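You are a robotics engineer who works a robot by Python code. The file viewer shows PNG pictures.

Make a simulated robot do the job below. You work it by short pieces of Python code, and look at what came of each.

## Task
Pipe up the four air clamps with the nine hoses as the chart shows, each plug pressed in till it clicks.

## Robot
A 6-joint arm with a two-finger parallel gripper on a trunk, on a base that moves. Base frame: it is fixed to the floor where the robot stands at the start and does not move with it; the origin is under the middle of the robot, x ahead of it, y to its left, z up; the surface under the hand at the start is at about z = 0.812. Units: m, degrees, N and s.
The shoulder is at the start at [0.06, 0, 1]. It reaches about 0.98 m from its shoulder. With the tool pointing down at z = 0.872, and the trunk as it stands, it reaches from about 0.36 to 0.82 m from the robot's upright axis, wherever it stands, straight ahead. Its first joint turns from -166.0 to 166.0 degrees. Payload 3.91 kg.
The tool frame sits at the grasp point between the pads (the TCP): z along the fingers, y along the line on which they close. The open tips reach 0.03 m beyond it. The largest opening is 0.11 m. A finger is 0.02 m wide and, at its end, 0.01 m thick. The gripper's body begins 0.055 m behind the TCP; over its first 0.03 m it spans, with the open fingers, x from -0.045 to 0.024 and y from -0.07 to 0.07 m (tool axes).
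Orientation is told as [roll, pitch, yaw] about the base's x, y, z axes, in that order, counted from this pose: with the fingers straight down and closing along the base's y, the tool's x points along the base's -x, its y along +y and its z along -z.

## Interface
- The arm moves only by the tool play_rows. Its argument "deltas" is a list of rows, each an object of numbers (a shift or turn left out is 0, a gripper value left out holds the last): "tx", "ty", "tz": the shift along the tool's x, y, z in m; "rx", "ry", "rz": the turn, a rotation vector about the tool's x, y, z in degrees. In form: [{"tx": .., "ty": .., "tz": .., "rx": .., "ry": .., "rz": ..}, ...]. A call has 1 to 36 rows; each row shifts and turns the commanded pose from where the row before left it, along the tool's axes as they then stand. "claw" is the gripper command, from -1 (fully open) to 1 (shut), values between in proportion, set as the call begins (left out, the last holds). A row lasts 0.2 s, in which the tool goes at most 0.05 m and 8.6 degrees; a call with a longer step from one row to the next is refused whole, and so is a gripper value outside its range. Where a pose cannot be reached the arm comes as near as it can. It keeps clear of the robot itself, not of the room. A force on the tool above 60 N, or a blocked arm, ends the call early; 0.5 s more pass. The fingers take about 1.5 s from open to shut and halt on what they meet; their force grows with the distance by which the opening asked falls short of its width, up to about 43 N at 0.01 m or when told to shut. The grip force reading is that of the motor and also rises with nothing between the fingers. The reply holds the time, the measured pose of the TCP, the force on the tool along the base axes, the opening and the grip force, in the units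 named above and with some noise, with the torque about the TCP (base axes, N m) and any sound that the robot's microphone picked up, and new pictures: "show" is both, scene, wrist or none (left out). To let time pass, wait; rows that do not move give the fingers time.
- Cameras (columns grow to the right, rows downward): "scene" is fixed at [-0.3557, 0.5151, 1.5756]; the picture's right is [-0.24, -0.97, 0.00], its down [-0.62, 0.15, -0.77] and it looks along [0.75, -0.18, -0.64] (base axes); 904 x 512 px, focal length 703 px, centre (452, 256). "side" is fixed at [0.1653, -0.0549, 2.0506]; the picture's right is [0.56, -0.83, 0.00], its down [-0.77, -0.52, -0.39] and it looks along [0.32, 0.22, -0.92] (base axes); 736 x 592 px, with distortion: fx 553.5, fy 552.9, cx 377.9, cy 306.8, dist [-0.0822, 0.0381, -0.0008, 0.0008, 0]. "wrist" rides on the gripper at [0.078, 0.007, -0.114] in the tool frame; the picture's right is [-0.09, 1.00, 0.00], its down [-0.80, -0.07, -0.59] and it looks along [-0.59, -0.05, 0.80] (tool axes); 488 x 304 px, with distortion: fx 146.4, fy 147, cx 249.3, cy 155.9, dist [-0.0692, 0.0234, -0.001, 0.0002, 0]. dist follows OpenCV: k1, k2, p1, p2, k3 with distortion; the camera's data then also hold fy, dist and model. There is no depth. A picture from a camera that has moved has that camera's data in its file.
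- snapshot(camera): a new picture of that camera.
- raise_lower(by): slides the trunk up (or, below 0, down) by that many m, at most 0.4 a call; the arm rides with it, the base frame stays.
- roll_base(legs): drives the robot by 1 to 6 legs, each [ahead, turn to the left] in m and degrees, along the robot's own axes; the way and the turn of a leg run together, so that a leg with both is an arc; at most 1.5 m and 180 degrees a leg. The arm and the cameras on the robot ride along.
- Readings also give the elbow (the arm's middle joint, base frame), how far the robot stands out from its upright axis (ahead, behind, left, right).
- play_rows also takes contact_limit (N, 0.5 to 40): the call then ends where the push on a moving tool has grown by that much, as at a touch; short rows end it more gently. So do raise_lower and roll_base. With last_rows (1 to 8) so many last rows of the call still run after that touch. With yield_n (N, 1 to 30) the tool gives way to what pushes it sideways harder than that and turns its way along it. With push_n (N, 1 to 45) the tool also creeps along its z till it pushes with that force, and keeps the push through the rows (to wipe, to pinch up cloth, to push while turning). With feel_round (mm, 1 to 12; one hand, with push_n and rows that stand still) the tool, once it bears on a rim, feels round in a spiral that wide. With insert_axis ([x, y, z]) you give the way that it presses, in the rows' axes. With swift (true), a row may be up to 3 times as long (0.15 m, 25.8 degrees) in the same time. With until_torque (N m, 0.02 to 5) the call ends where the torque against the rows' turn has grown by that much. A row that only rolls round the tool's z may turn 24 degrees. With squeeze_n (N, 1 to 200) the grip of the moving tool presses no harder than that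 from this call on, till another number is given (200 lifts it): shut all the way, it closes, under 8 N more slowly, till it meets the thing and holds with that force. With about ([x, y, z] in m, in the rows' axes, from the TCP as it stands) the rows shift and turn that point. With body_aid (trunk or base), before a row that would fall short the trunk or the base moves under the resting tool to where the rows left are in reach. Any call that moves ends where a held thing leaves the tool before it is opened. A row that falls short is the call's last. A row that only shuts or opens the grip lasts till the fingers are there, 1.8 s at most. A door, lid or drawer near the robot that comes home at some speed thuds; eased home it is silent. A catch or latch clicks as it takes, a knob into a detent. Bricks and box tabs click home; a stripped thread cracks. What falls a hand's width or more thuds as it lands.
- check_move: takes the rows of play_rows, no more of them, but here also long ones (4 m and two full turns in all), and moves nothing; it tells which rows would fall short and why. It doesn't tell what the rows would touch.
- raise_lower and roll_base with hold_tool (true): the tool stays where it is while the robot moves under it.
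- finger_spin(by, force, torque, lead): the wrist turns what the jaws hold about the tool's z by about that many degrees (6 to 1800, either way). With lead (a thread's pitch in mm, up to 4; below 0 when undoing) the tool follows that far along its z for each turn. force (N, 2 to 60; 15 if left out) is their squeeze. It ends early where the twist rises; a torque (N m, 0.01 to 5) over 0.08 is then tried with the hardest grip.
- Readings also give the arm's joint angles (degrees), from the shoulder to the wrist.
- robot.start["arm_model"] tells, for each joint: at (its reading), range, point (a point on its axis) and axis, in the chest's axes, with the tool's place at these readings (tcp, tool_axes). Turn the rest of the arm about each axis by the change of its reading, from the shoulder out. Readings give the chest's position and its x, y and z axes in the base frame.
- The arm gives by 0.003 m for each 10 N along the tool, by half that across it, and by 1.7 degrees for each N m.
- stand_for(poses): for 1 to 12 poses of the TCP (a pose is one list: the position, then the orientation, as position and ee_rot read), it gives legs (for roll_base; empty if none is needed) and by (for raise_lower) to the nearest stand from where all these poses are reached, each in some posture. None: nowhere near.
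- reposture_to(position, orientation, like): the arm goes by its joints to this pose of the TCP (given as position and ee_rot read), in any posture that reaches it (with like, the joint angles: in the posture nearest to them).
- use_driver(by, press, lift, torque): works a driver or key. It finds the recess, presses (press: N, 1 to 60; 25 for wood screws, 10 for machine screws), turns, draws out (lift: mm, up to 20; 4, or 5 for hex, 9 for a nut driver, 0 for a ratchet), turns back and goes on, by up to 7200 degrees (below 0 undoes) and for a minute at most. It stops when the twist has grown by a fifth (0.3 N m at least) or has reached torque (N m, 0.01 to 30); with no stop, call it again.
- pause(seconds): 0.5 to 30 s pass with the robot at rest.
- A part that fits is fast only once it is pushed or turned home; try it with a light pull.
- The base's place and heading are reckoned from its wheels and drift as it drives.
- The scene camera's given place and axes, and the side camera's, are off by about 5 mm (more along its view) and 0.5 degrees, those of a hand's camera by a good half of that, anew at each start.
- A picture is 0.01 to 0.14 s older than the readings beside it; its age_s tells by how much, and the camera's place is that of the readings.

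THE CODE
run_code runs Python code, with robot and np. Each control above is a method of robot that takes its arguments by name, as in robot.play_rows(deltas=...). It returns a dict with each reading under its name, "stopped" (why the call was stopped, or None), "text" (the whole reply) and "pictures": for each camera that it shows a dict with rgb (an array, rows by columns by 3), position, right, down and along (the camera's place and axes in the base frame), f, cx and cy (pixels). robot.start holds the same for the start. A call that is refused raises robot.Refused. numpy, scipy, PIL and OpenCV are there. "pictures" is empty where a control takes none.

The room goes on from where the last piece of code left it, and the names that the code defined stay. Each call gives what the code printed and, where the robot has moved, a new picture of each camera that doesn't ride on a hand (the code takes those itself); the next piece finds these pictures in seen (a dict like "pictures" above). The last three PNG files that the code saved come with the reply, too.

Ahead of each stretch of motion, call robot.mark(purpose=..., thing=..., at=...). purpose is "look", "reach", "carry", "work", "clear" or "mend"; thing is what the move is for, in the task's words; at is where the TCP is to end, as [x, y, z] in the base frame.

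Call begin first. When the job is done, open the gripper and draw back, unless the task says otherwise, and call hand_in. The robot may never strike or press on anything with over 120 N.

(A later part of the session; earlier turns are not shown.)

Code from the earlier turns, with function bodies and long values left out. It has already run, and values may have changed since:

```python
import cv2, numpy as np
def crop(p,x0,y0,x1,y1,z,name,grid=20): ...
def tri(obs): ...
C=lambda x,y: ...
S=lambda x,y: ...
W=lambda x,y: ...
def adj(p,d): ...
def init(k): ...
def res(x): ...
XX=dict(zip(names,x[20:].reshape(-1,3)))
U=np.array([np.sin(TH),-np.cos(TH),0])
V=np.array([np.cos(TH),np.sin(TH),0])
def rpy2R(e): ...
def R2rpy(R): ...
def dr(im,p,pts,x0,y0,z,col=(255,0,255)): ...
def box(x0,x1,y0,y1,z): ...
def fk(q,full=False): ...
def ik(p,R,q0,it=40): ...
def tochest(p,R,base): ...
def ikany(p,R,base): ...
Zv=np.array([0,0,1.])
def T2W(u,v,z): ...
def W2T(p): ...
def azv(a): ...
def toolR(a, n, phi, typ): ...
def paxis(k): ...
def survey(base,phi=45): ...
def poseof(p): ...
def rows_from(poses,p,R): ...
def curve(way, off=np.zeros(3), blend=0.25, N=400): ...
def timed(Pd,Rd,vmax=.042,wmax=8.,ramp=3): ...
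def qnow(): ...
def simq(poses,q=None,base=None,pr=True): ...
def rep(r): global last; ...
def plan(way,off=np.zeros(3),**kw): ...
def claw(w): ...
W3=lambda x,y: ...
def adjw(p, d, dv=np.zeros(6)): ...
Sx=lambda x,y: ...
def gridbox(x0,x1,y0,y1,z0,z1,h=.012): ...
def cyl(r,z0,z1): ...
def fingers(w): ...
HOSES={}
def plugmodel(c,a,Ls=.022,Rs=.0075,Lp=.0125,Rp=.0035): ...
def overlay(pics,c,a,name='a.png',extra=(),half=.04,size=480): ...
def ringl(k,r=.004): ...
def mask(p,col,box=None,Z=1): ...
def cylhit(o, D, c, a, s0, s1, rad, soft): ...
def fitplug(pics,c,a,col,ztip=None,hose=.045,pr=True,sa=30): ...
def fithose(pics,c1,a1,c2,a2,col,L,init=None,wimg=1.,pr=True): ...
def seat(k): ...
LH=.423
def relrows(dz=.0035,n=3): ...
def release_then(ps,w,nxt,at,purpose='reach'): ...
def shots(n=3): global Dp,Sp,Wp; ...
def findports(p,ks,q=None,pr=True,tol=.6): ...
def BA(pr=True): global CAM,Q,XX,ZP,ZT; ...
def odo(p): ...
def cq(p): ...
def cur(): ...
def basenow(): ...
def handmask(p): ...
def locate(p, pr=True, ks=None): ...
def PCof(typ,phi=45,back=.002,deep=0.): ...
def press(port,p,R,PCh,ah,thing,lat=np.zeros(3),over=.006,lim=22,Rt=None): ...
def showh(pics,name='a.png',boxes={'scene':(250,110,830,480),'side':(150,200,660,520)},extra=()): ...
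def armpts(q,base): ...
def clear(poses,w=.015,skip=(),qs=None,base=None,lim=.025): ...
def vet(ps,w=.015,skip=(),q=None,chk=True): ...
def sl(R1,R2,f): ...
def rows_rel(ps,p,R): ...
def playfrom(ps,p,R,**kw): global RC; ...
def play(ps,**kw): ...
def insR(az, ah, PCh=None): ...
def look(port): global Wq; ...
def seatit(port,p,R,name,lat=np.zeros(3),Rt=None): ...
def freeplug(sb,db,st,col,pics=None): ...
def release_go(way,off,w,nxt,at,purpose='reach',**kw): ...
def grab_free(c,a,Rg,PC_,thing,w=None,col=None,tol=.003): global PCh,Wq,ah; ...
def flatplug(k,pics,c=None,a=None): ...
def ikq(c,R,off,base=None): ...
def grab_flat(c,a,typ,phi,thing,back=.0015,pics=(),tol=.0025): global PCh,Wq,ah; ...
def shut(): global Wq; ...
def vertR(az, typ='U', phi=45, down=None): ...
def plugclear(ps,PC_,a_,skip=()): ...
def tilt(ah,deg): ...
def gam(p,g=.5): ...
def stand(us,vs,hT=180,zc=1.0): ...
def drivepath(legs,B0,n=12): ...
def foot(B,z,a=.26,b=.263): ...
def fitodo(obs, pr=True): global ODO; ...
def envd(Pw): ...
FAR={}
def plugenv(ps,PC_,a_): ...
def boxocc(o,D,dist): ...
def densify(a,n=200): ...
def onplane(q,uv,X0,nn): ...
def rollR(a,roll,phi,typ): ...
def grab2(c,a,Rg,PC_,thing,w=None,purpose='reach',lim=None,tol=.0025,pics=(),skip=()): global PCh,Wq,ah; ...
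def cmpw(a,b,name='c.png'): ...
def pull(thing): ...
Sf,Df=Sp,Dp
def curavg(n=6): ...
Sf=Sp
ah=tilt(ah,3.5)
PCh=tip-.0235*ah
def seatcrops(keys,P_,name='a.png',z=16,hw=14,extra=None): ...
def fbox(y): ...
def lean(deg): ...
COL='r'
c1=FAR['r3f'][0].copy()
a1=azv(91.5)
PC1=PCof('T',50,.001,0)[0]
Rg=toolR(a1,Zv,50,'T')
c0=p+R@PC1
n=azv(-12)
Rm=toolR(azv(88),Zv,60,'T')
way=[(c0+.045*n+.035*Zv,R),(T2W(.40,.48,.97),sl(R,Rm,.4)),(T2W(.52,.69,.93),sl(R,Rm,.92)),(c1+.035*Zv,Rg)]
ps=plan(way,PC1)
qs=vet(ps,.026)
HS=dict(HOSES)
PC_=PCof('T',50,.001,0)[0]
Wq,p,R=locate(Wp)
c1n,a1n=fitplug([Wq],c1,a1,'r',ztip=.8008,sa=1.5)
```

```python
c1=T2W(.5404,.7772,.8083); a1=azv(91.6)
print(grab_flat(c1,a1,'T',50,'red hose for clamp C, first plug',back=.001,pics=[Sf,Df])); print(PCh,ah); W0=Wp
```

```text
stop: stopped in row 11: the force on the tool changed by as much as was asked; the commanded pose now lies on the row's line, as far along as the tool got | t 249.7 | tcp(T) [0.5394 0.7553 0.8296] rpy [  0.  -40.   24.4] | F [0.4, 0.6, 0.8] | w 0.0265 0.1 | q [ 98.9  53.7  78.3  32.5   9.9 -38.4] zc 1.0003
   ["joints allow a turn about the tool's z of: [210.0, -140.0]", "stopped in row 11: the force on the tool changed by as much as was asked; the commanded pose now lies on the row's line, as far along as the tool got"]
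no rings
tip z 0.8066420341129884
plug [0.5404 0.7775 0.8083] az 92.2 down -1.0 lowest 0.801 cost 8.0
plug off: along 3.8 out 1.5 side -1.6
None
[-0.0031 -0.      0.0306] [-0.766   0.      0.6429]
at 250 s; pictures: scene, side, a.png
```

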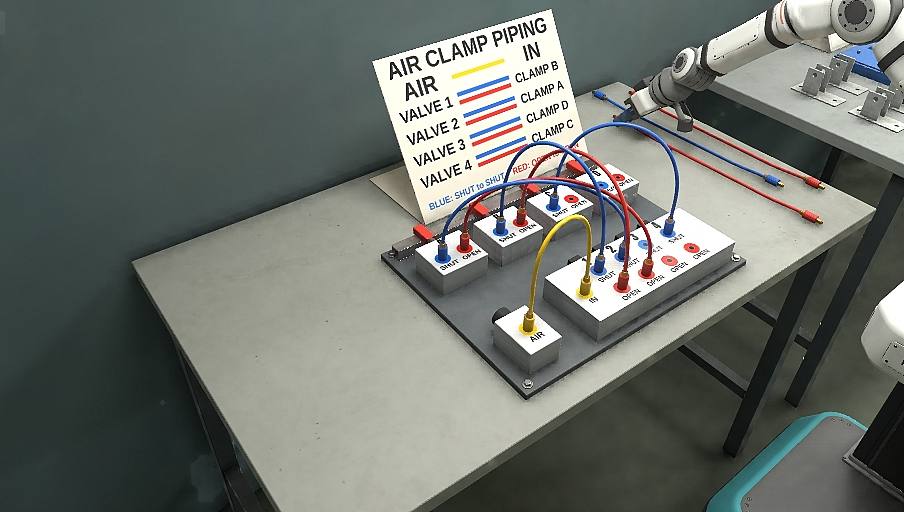

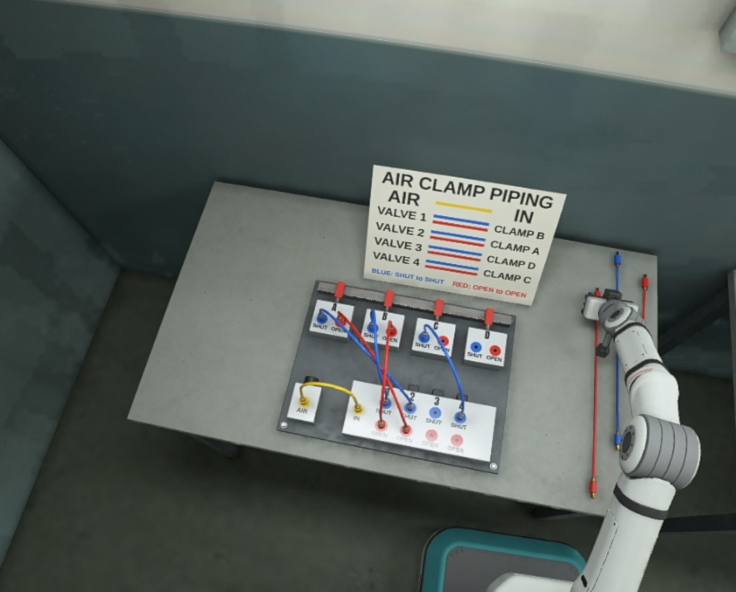

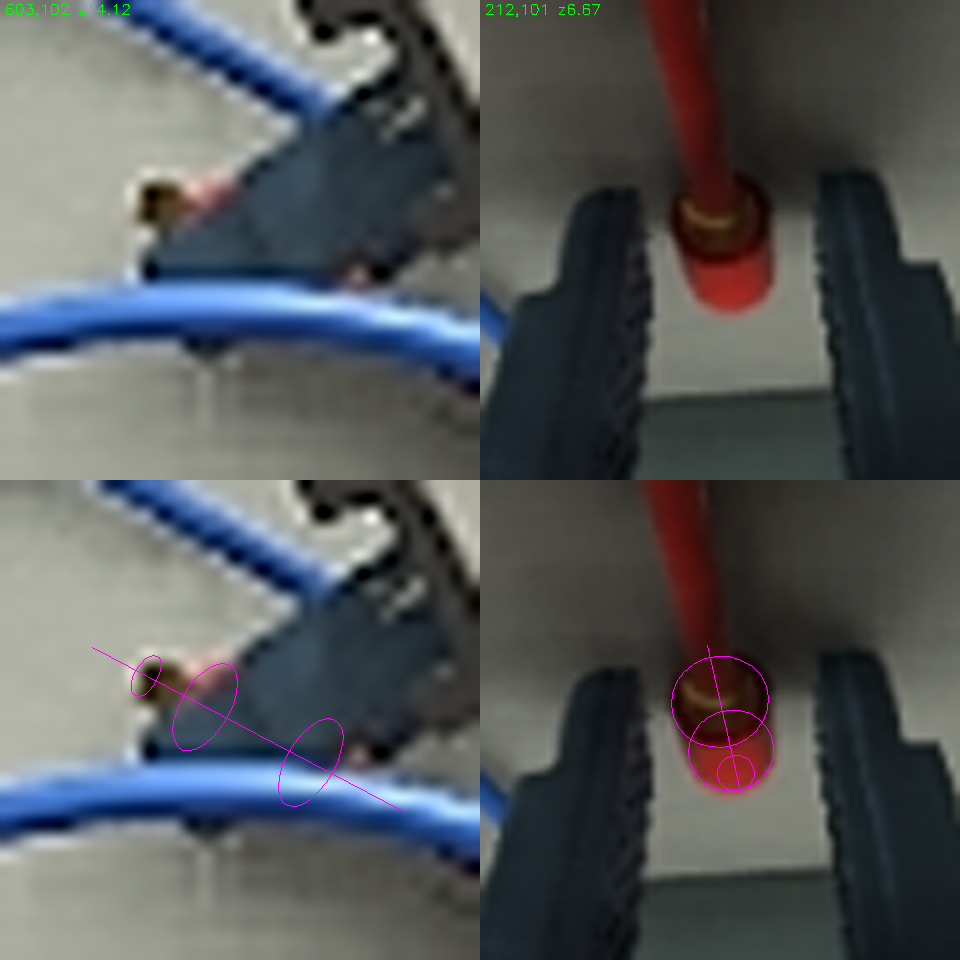

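```python
PCh=np.array([-.0015,0,.0294]); shut(); W0=Wp
p,R=cur(); Ri=insR(40,ah)
way=[(T2W(.538,.768,.885),sl(R,Ri,.08)),(T2W(.43,.71,.935),sl(R,Ri,.36)),(T2W(.29,.62,.94),sl(R,Ri,.72)),(seat('Co')+.055*Zv+.015*azv(15),Ri),(seat('Co')+.024*Zv,Ri)]
ps=plan(way,PCh,vmax=.028,wmax=6.,ramp=4); qs=vet(ps); plugclear(ps,PCh,ah,()); plugenv(ps,PCh,ah)
print([float(round(np.linalg.norm((p_+R_@PCh-XX['r3n'])[:2]),3)) for p_,R_ in ps[::2]])
```

```text
stop: None | t 250.4 | tcp(T) [0.5398 0.7552 0.8296] rpy [  0.  -40.   24.4] | F [-0.1, -0.5, 0.6] | w 0.0145 42.9 | q [ 99.   53.7  78.3  32.7   9.9 -38.7] zc 1.0003
   ['mean force: [-0.08, -0.16, 0.83]', "joints allow a turn about the tool's z of: [210.0, -140.0]"]
n 23 q end [80. 60. 55. 43. 93. 54.] min [ 80.  46.  53.   7.  10. -36.] max [99. 60. 79. 43. 95. 54.] step [2. 2. 3. 6. 7. 7.] margin 20 err 0.0
clear {'fing': (0.0041, 'table', 0)} hoses {}
every row is in reach
  plug to room 0.022 C row 20 | chart [np.float64(0.082), np.float64(0.072), np.float64(0.068), np.float64(0.073)]
[0.458, 0.455, 0.446, 0.427, 0.413, 0.402, 0.397, 0.4, 0.412, 0.43, 0.448, 0.453]
at 250 s; pictures: scene, side, b.png
```

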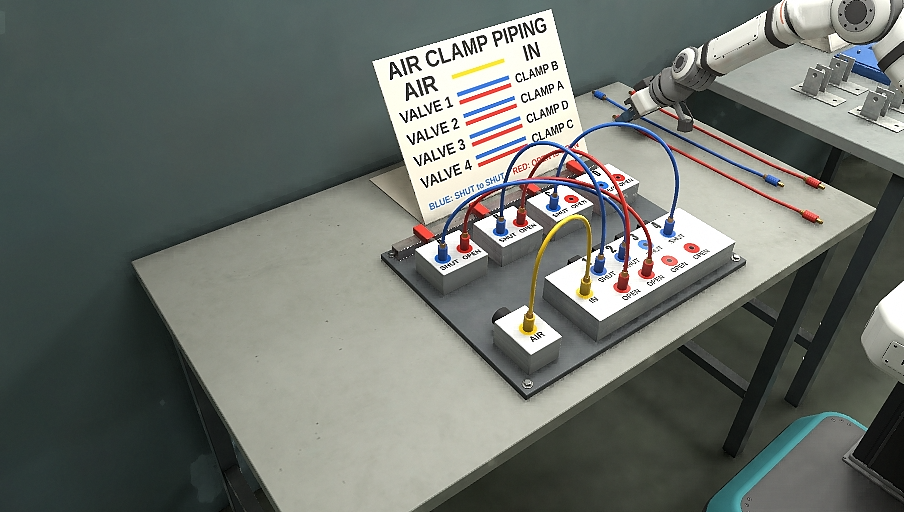

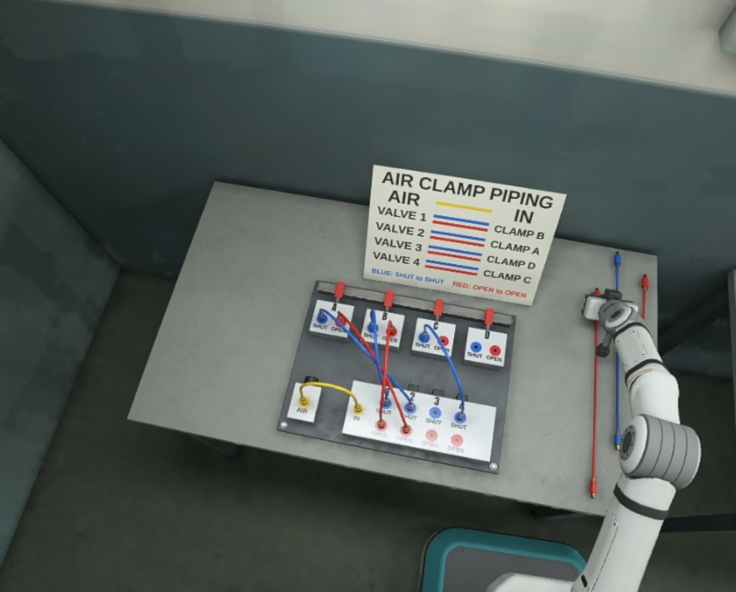

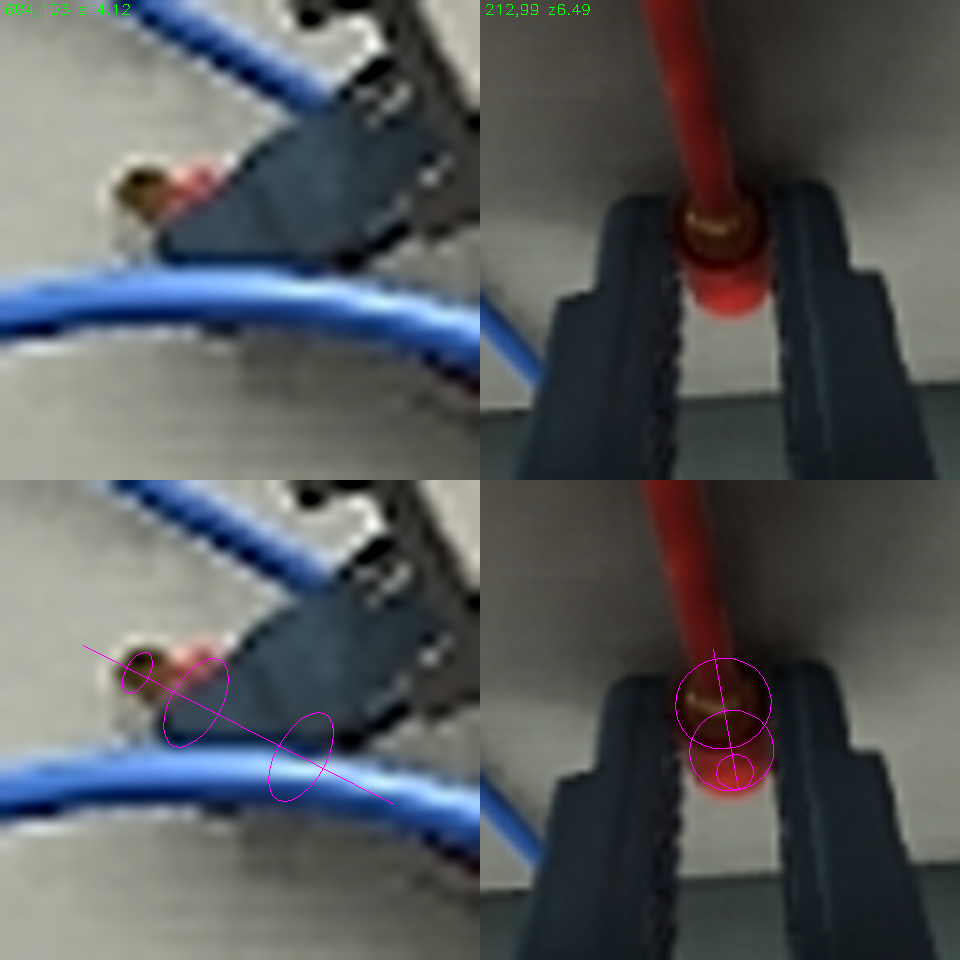

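```python
print(len(ps), W2T(ps[-1][0]), W2T(seat('Co')))
robot.mark(purpose='carry',thing='red hose to clamp C OPEN',at=[float(x) for x in ps[-1][0]])
play(ps)
p,R=look('Co')
cmpw(W0,Wp)
```

```text
23 [0.1944 0.5839 0.9123] [0.1779 0.5701 0.8683]
stop: None | t 255.5 | tcp(T) [0.1952 0.5848 0.914 ] rpy [  0.2  50.3 -26.9] | F [0.0, 0.1, -0.4] | w 0.0145 43.1 | q [80.  60.6 53.9 43.1 93.5 53.6] zc 1.0004
   ["joints allow a turn about the tool's z of: [110.0, -220.0]"]
rings ['3s', '3o'] d(T) mm [-0.8  0.9 -0.9] deg [ 0.01 -0.02 -0.03] res 0.08
plug-seat [-0.0001  0.0018  0.0249] axis [-0.006  -0.0021 -1.    ]
at 255 s; pictures: scene, side, a.png, b.png, c.png
```

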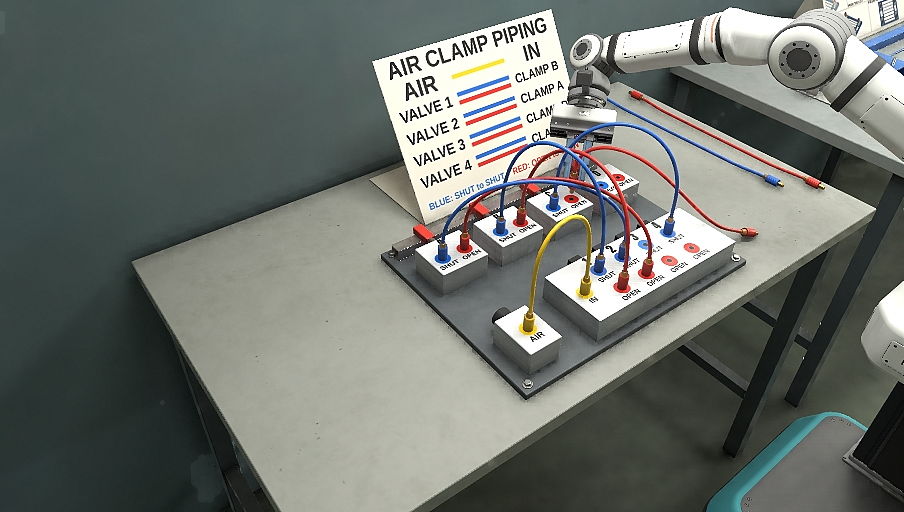

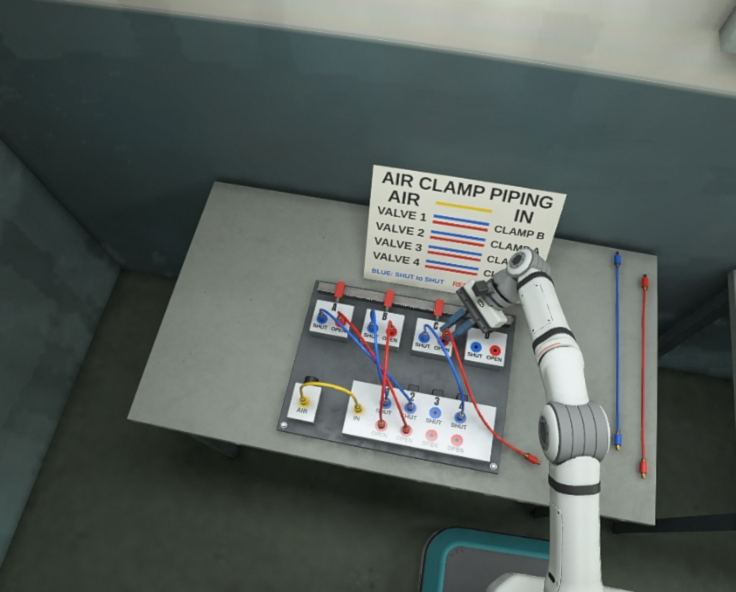

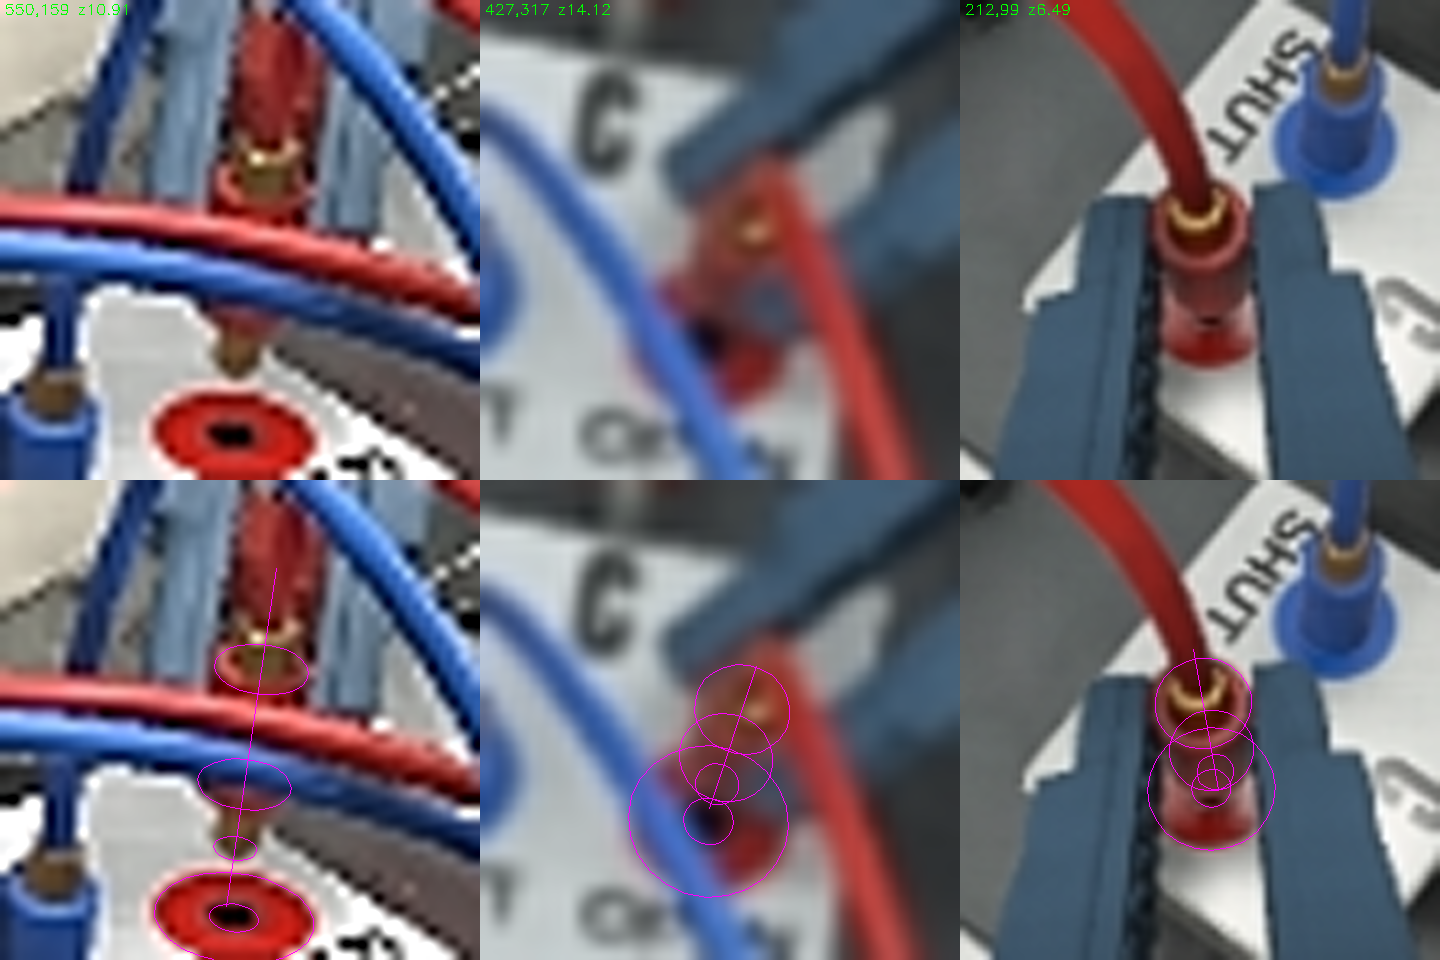

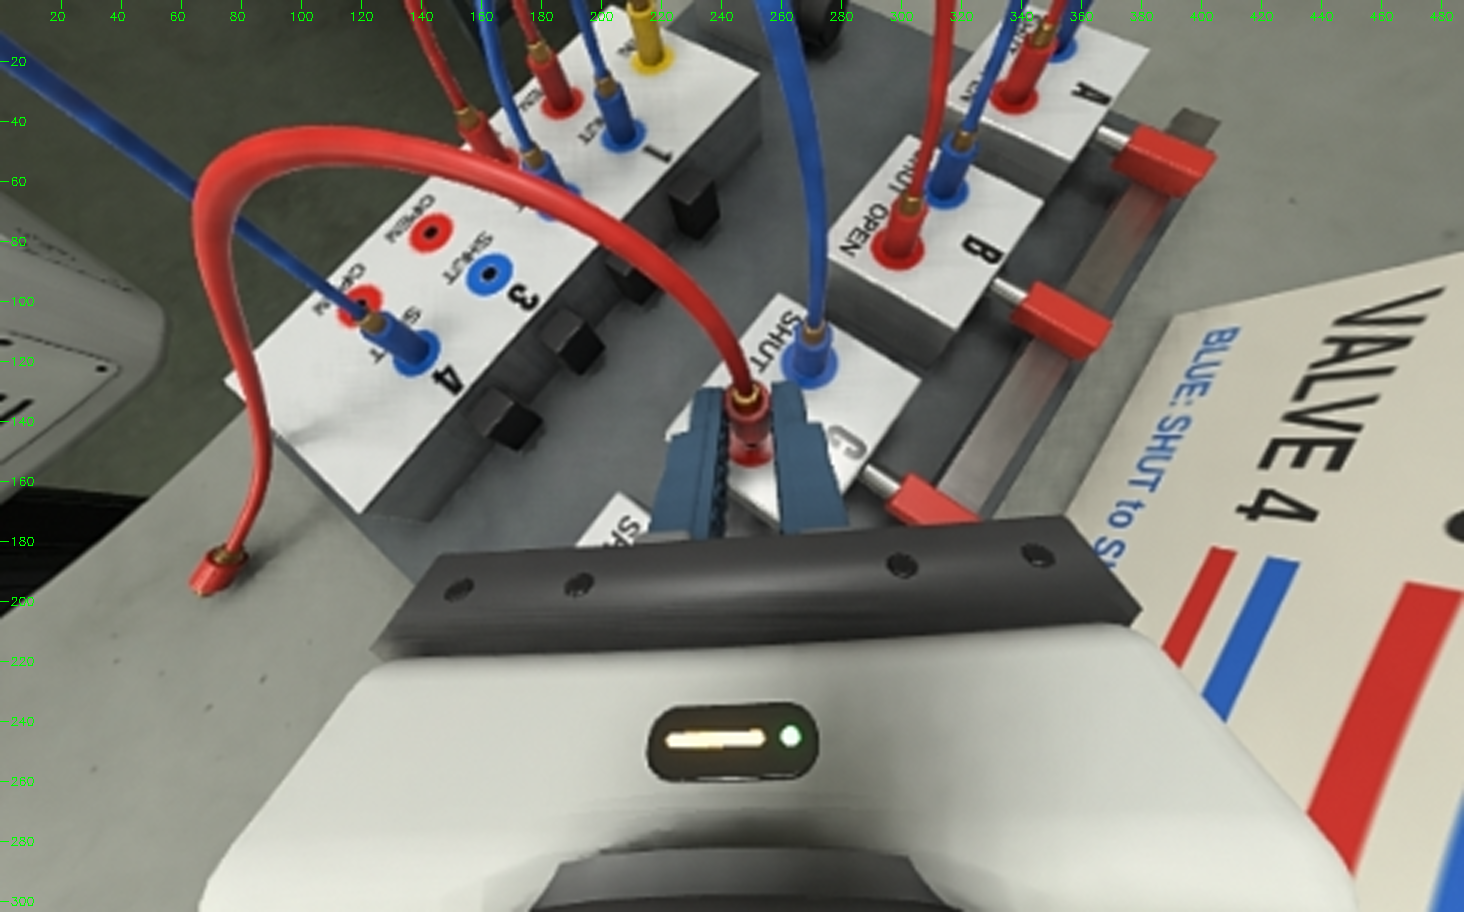

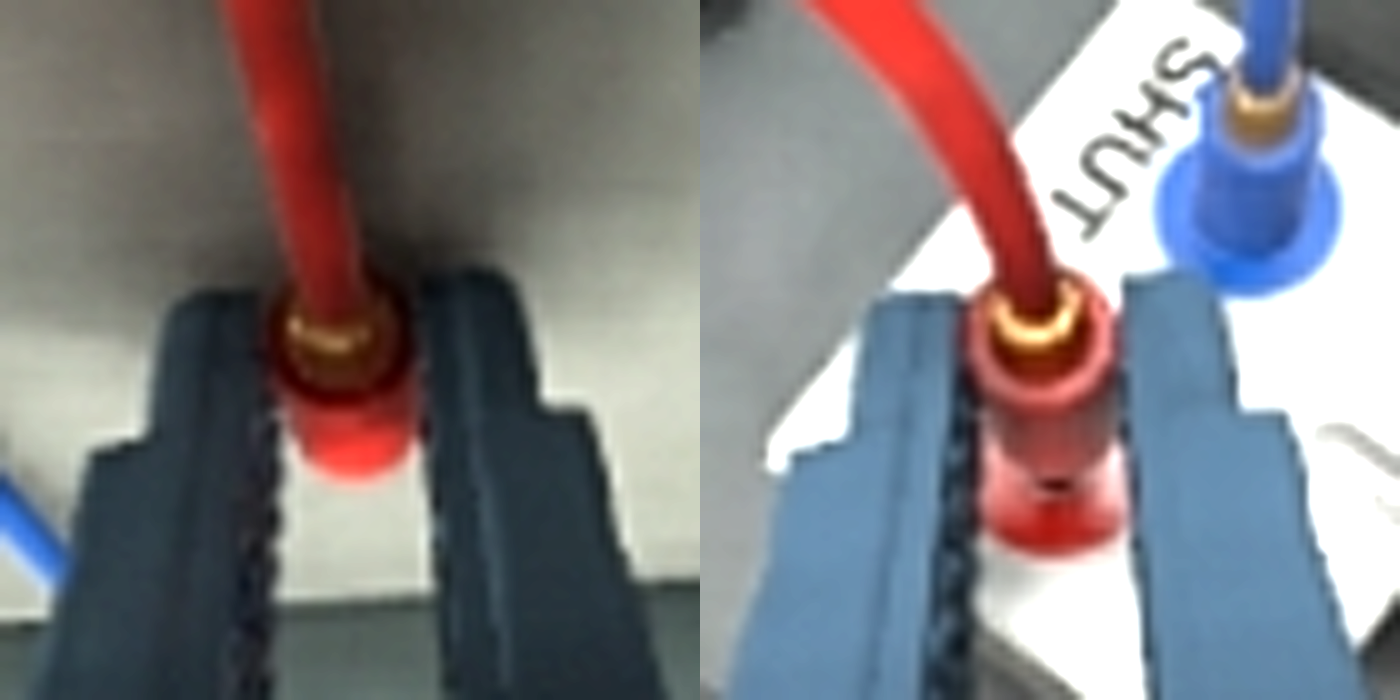

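```python
seatit('Co',p,R,'red hose to clamp C OPEN')
```

```text
stop: None | t 257.1 | tcp(T) [0.1954 0.5817 0.8884] rpy [  0.4  51.2 -26.5] | F [-3.0, 1.2, 15.7] | w 0.0145 43.2 | q [80.1 62.5 54.4 43.6 92.3 51.7] zc 1.0
   ["joints allow a turn about the tool's z of: [120.0, -220.0]", 'heard: snap']
still to go mm -0.4 torque [0.1, 0.37, 0.01]
stop: None | t 258.1 | tcp(T) [0.1942 0.5819 0.889 ] rpy [ -0.1  50.3 -27. ] | F [-2.6, -0.7, -6.6] | w 0.0145 42.8 | q [79.9 61.9 55.  42.9 91.8 52.2] zc 0.999
   ['mean force: [-2.44, 0.18, -5.93]', "joints allow a turn about the tool's z of: [120.0, -220.0]"]
rings ['3s', '3o'] d(T) mm [-0.9  0.8 -0.4] deg [ 0.    0.01 -0.03] res 0.12
SNAP [-0.0012 -0.0014  0.0004]
at 258 s; pictures: scene, side, a.png
```

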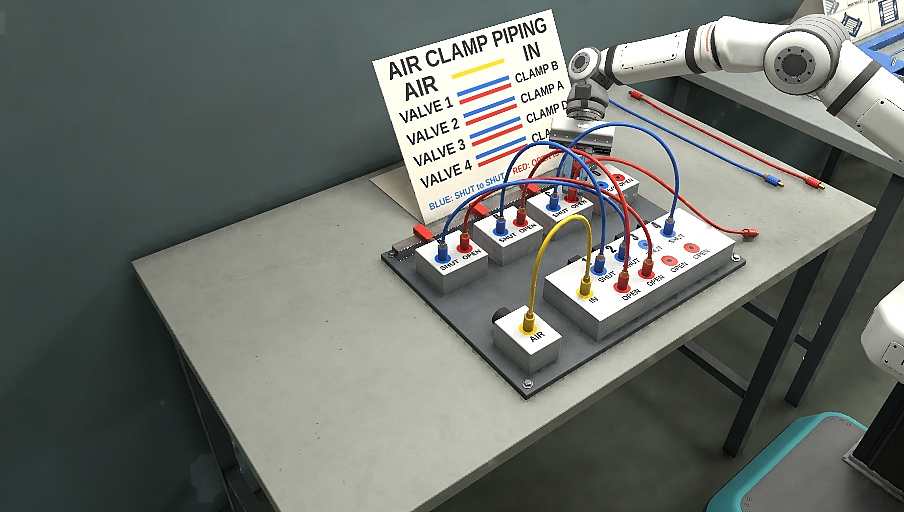

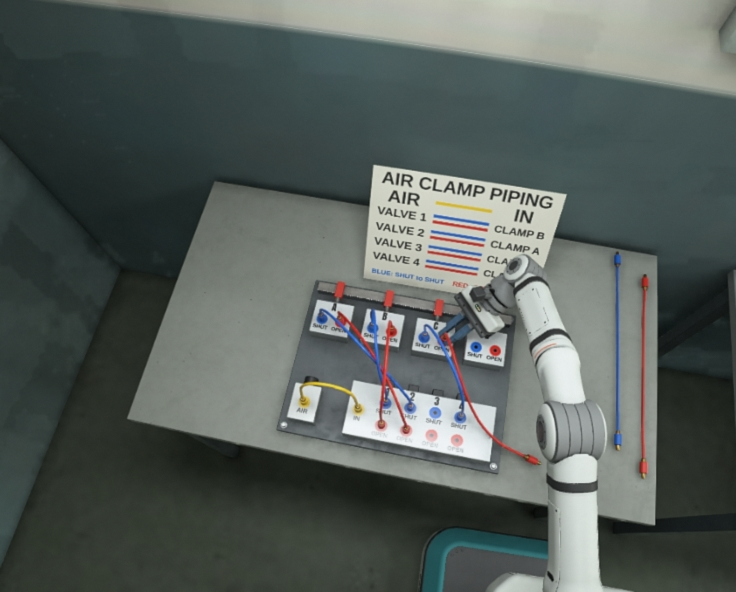

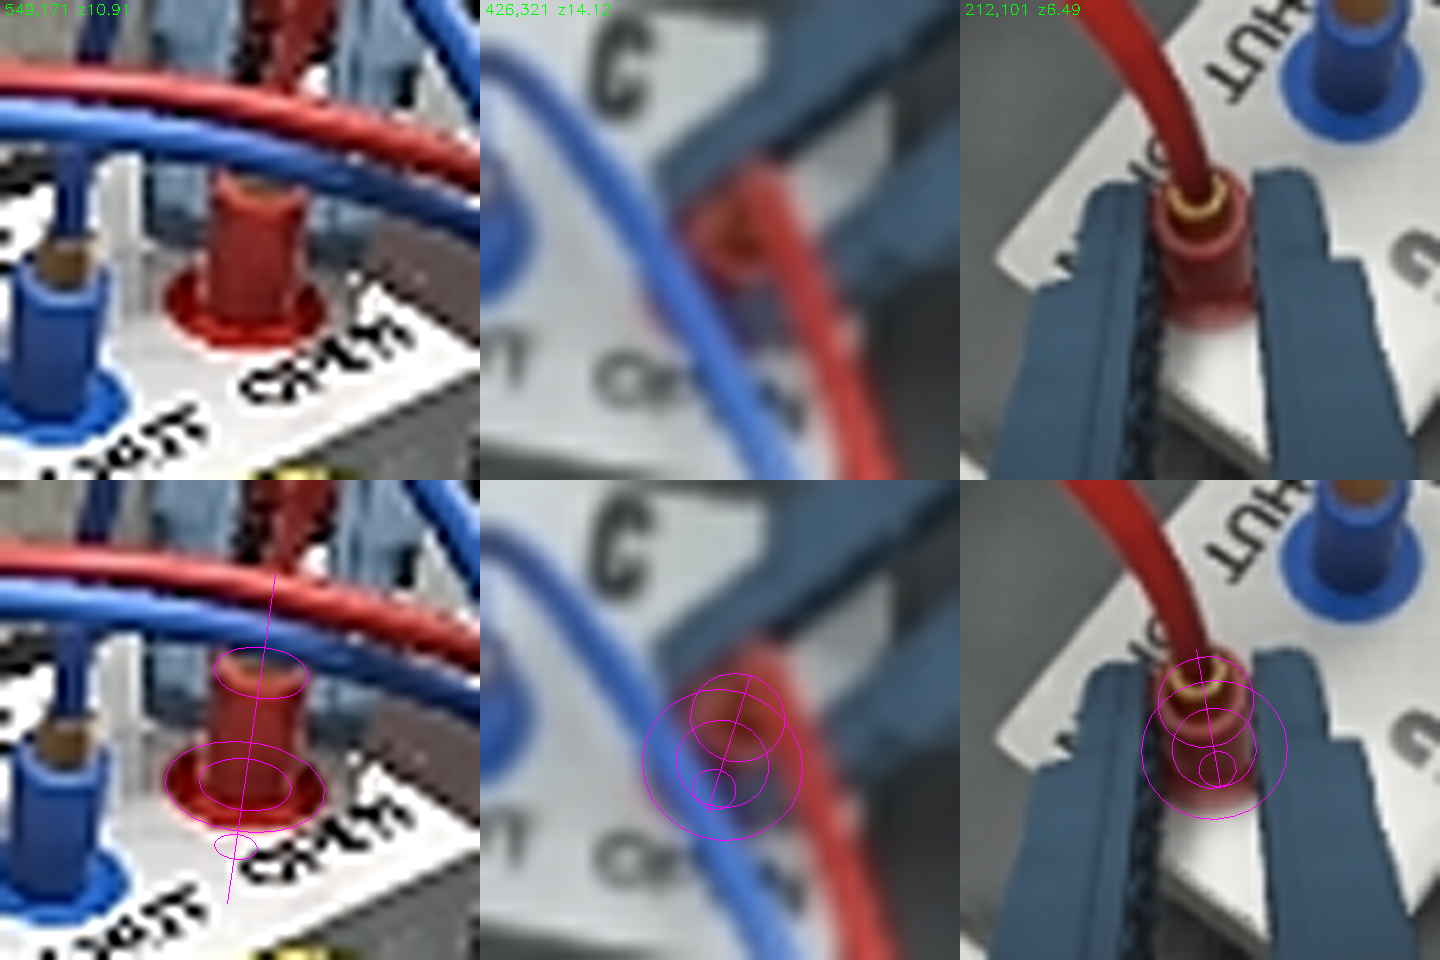

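```python
import inspect
shots()
Wq,p,R=locate(Wp)
crop(Sp,715,210,775,255,16,'a.png')
crop(Dp,505,435,560,480,16,'b.png')
crop(Wp,40,150,120,220,12,'c.png')
```

```text
rings ['3s', '3o'] d(T) mm [-0.9  0.8 -0.4] deg [ 0.    0.01 -0.03] res 0.12
at 258 s; pictures: a.png, b.png, c.png
```

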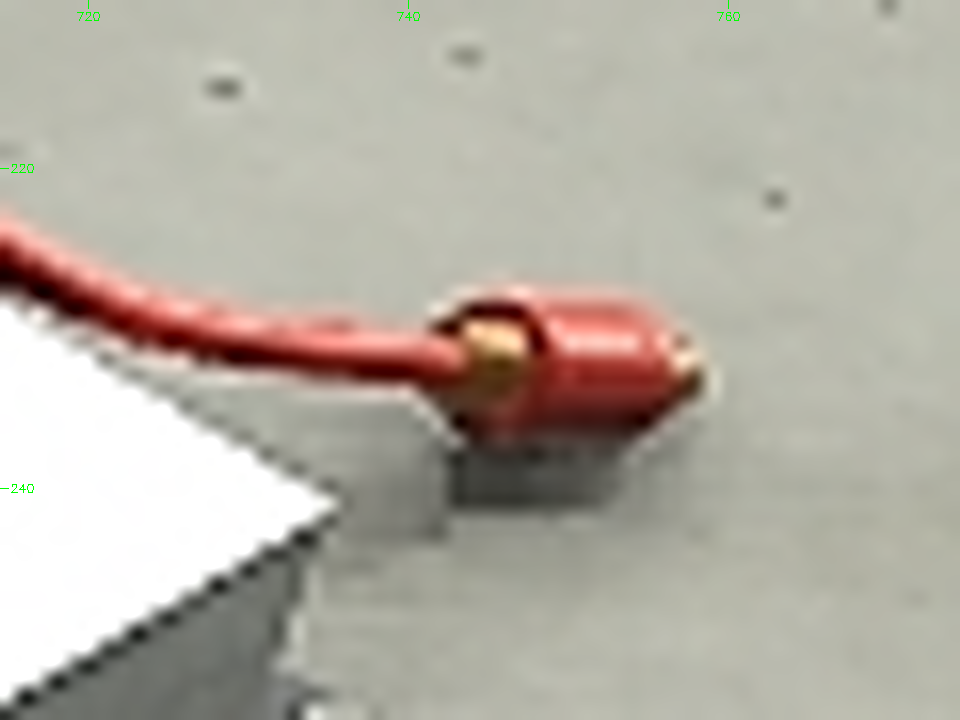

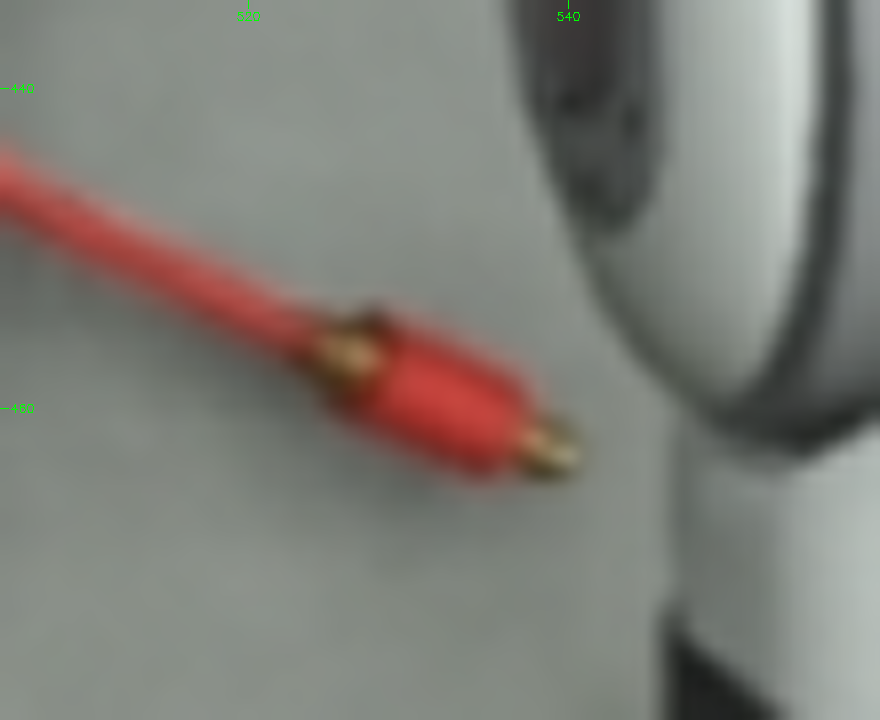

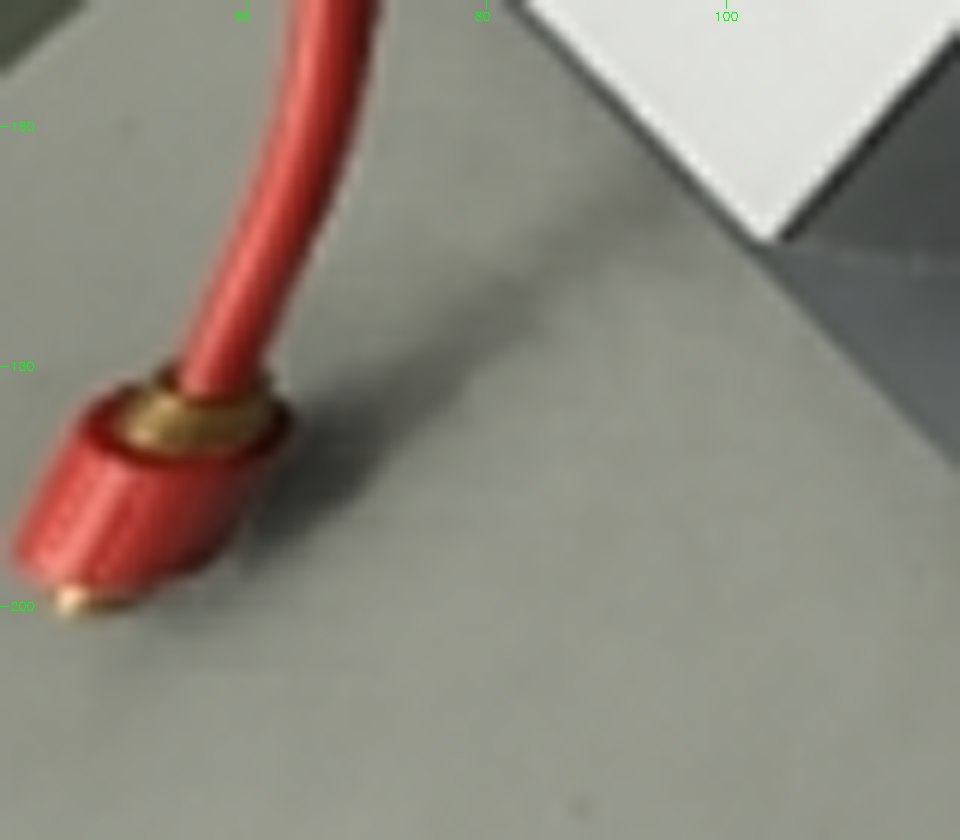

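```python
c2=tri([(cq(Sp),(750,232)),(cq(Dp),(532.3,459.3)),(Wq,(52,191))])
print(c2)
c2=c2[0] if isinstance(c2,tuple) else c2
print(W2T(c2))
a2=azv(-30)*np.cos(np.radians(15))-Zv*np.sin(np.radians(15))
out=fitplug([Sp,Dp,Wq],c2,a2,'r',ztip=.8008,hose=.02) if False else None
print(COL, LH)
print(HOSES.keys())
```

```text
(array([ 0.4846, -0.2473,  0.8111]), [array([-0.4,  0.5]), array([-0., -0.]), array([-1.3,  0.4])])
[0.4161 0.3505 0.8111]
r 0.423
dict_keys(['y', 'b1', 'r1', 'b2', 'r2', 'b3'])
at 258 s; pictures: none, as the robot has not moved
```

```python
out=fitplug([Sp,Dp,Wq],c2,a2,'r',ztip=.8008,hose=.02)
print(out)
c2,a2=out[0],out[1]
overlay([Sp,Dp,Wq],c2,a2,'a.png')
H3=fithose([Sp,Dp],seat('Co'),-Zv,c2,a2,'r',LH)
print(type(H3), getattr(H3,'shape',None), type(HOSES['b3']), getattr(HOSES['b3'],'shape',None))
```

```text
plug [0.4139 0.3505 0.8112] az -11.2 down 19.6 lowest 0.8004 cost 10.2
(array([ 0.4838, -0.2453,  0.8112]), array([ 0.1897, -0.9227, -0.3356]))
apex [0.2063 0.4887 0.9646] len 0.423
<class 'numpy.ndarray'> (60, 3) <class 'numpy.ndarray'> (60, 3)
at 258 s; pictures: a.png
```

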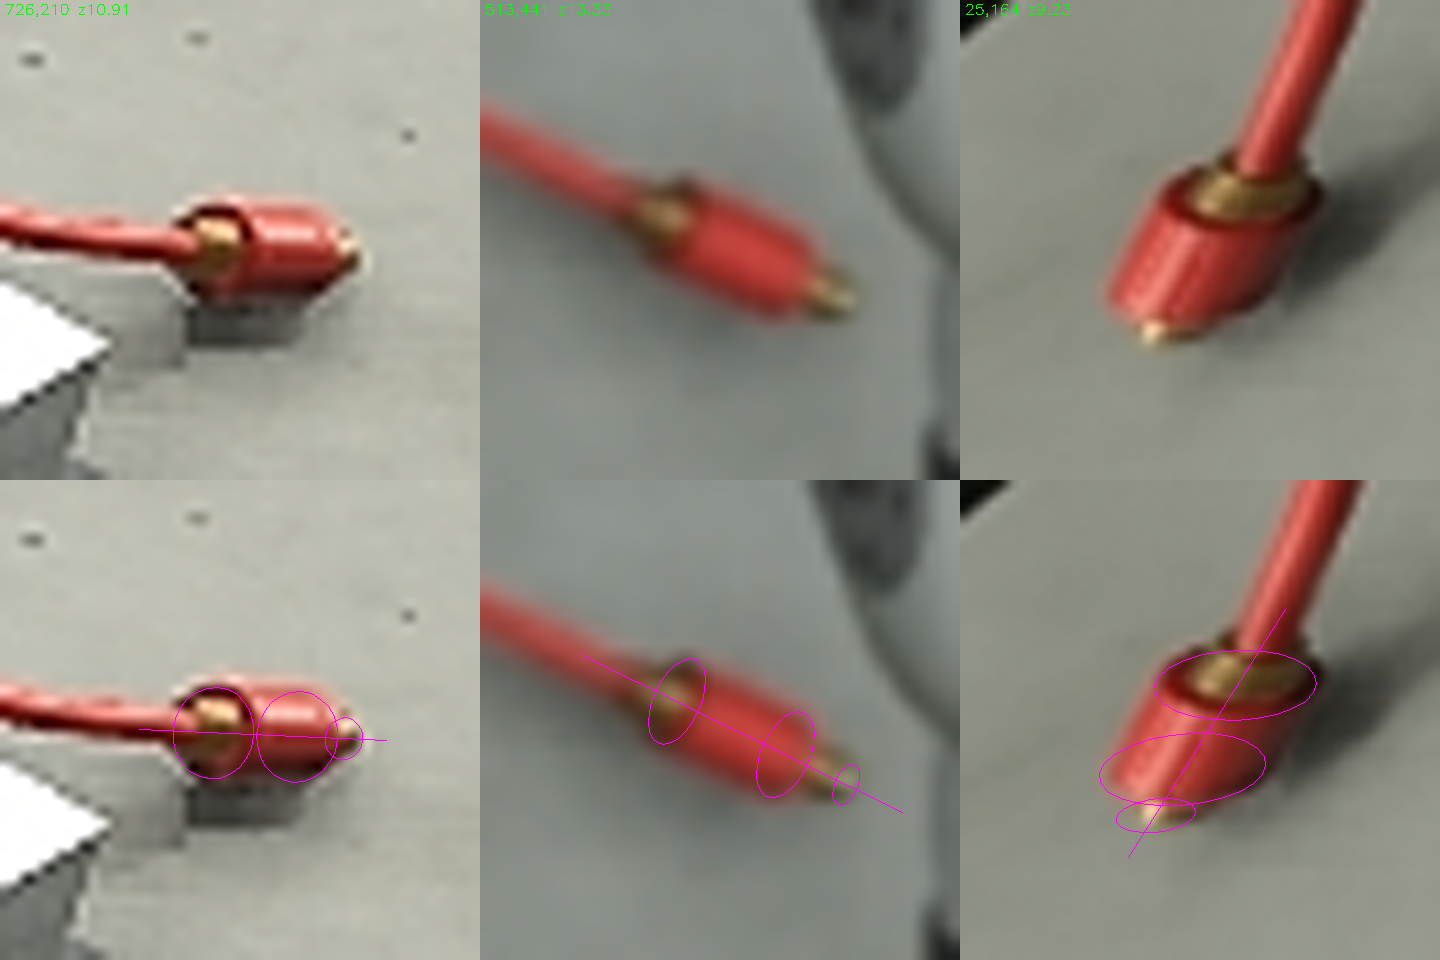

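```python
HOSES['r3']=H3
showh([Sp,Dp],'a.png')
PC,at,nt=PCof('T',55,0.,.0065)
print(PC,at,nt, PCh, ah)
Rg=toolR(a2,Zv,55,'T')
print('tool z',Rg[:,2]@U,Rg[:,2]@V,Rg[:,2]@Zv)
p,R=cur()
c0=p+R@PCh
print(W2T(c0))
way=[(c0+.04*azv(40)+.035*Zv,R),(T2W(.29,.57,.975),sl(R,Rg,.35)),(T2W(.385,.41,.945),sl(R,Rg,.9)),(c2-.04*Rg[:,2],Rg)]
ps=plan(way,PC,vmax=.028,wmax=6)
print(len(ps))
vet(ps,w=.027,skip=('Co',))
for az in (0,-5,-10,-15,5):
    Ri=insR(az,at)
    print(az, np.round(ikq(seat('4o'),Ri,PC),0))
    print(clear([(seat('4o')-Ri@PC,Ri)],w=.015,skip=('r3',)))
```

```text
[-0.0037 -0.      0.0247] [-0.8192  0.      0.5736] [-0.5736 -0.     -0.8192] [-0.0015  0.      0.0294] [-0.766   0.      0.6429]
tool z 0.2603629383514304 -0.051721276565241524 -0.9641244991615301
[0.1777 0.5679 0.8691]
21
n 21 q end [ 73.  20. 128. -20.  42. 136.] min [ 73.  16.  52. -20.  42.  52.] max [ 84.  62. 128.  43.  96. 136.] step [1. 4. 7. 5. 5. 8.] margin 19 err 0.0
clear {'fing': (0.0094, 'C', 0)} hoses {('r3', 'fing'): (0.009, 0), ('b3', 'cam'): (0.025, 20)}
every row is in reach
Traceback (most recent call last):
  File "code143", line 16, in <module>
    print(az, np.round(ikq(seat('4o'),Ri,PC),0))
              ~~~~~~~~^^^^^^^^^^^^^^^^^^^^^^^^^
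ValueError: setting an array element with a sequence. The requested array has an inhomogeneous shape after 1 dimensions. The detected shape was (2,) + inhomogeneous part.
at 258 s; pictures: scene, side, a.png
```

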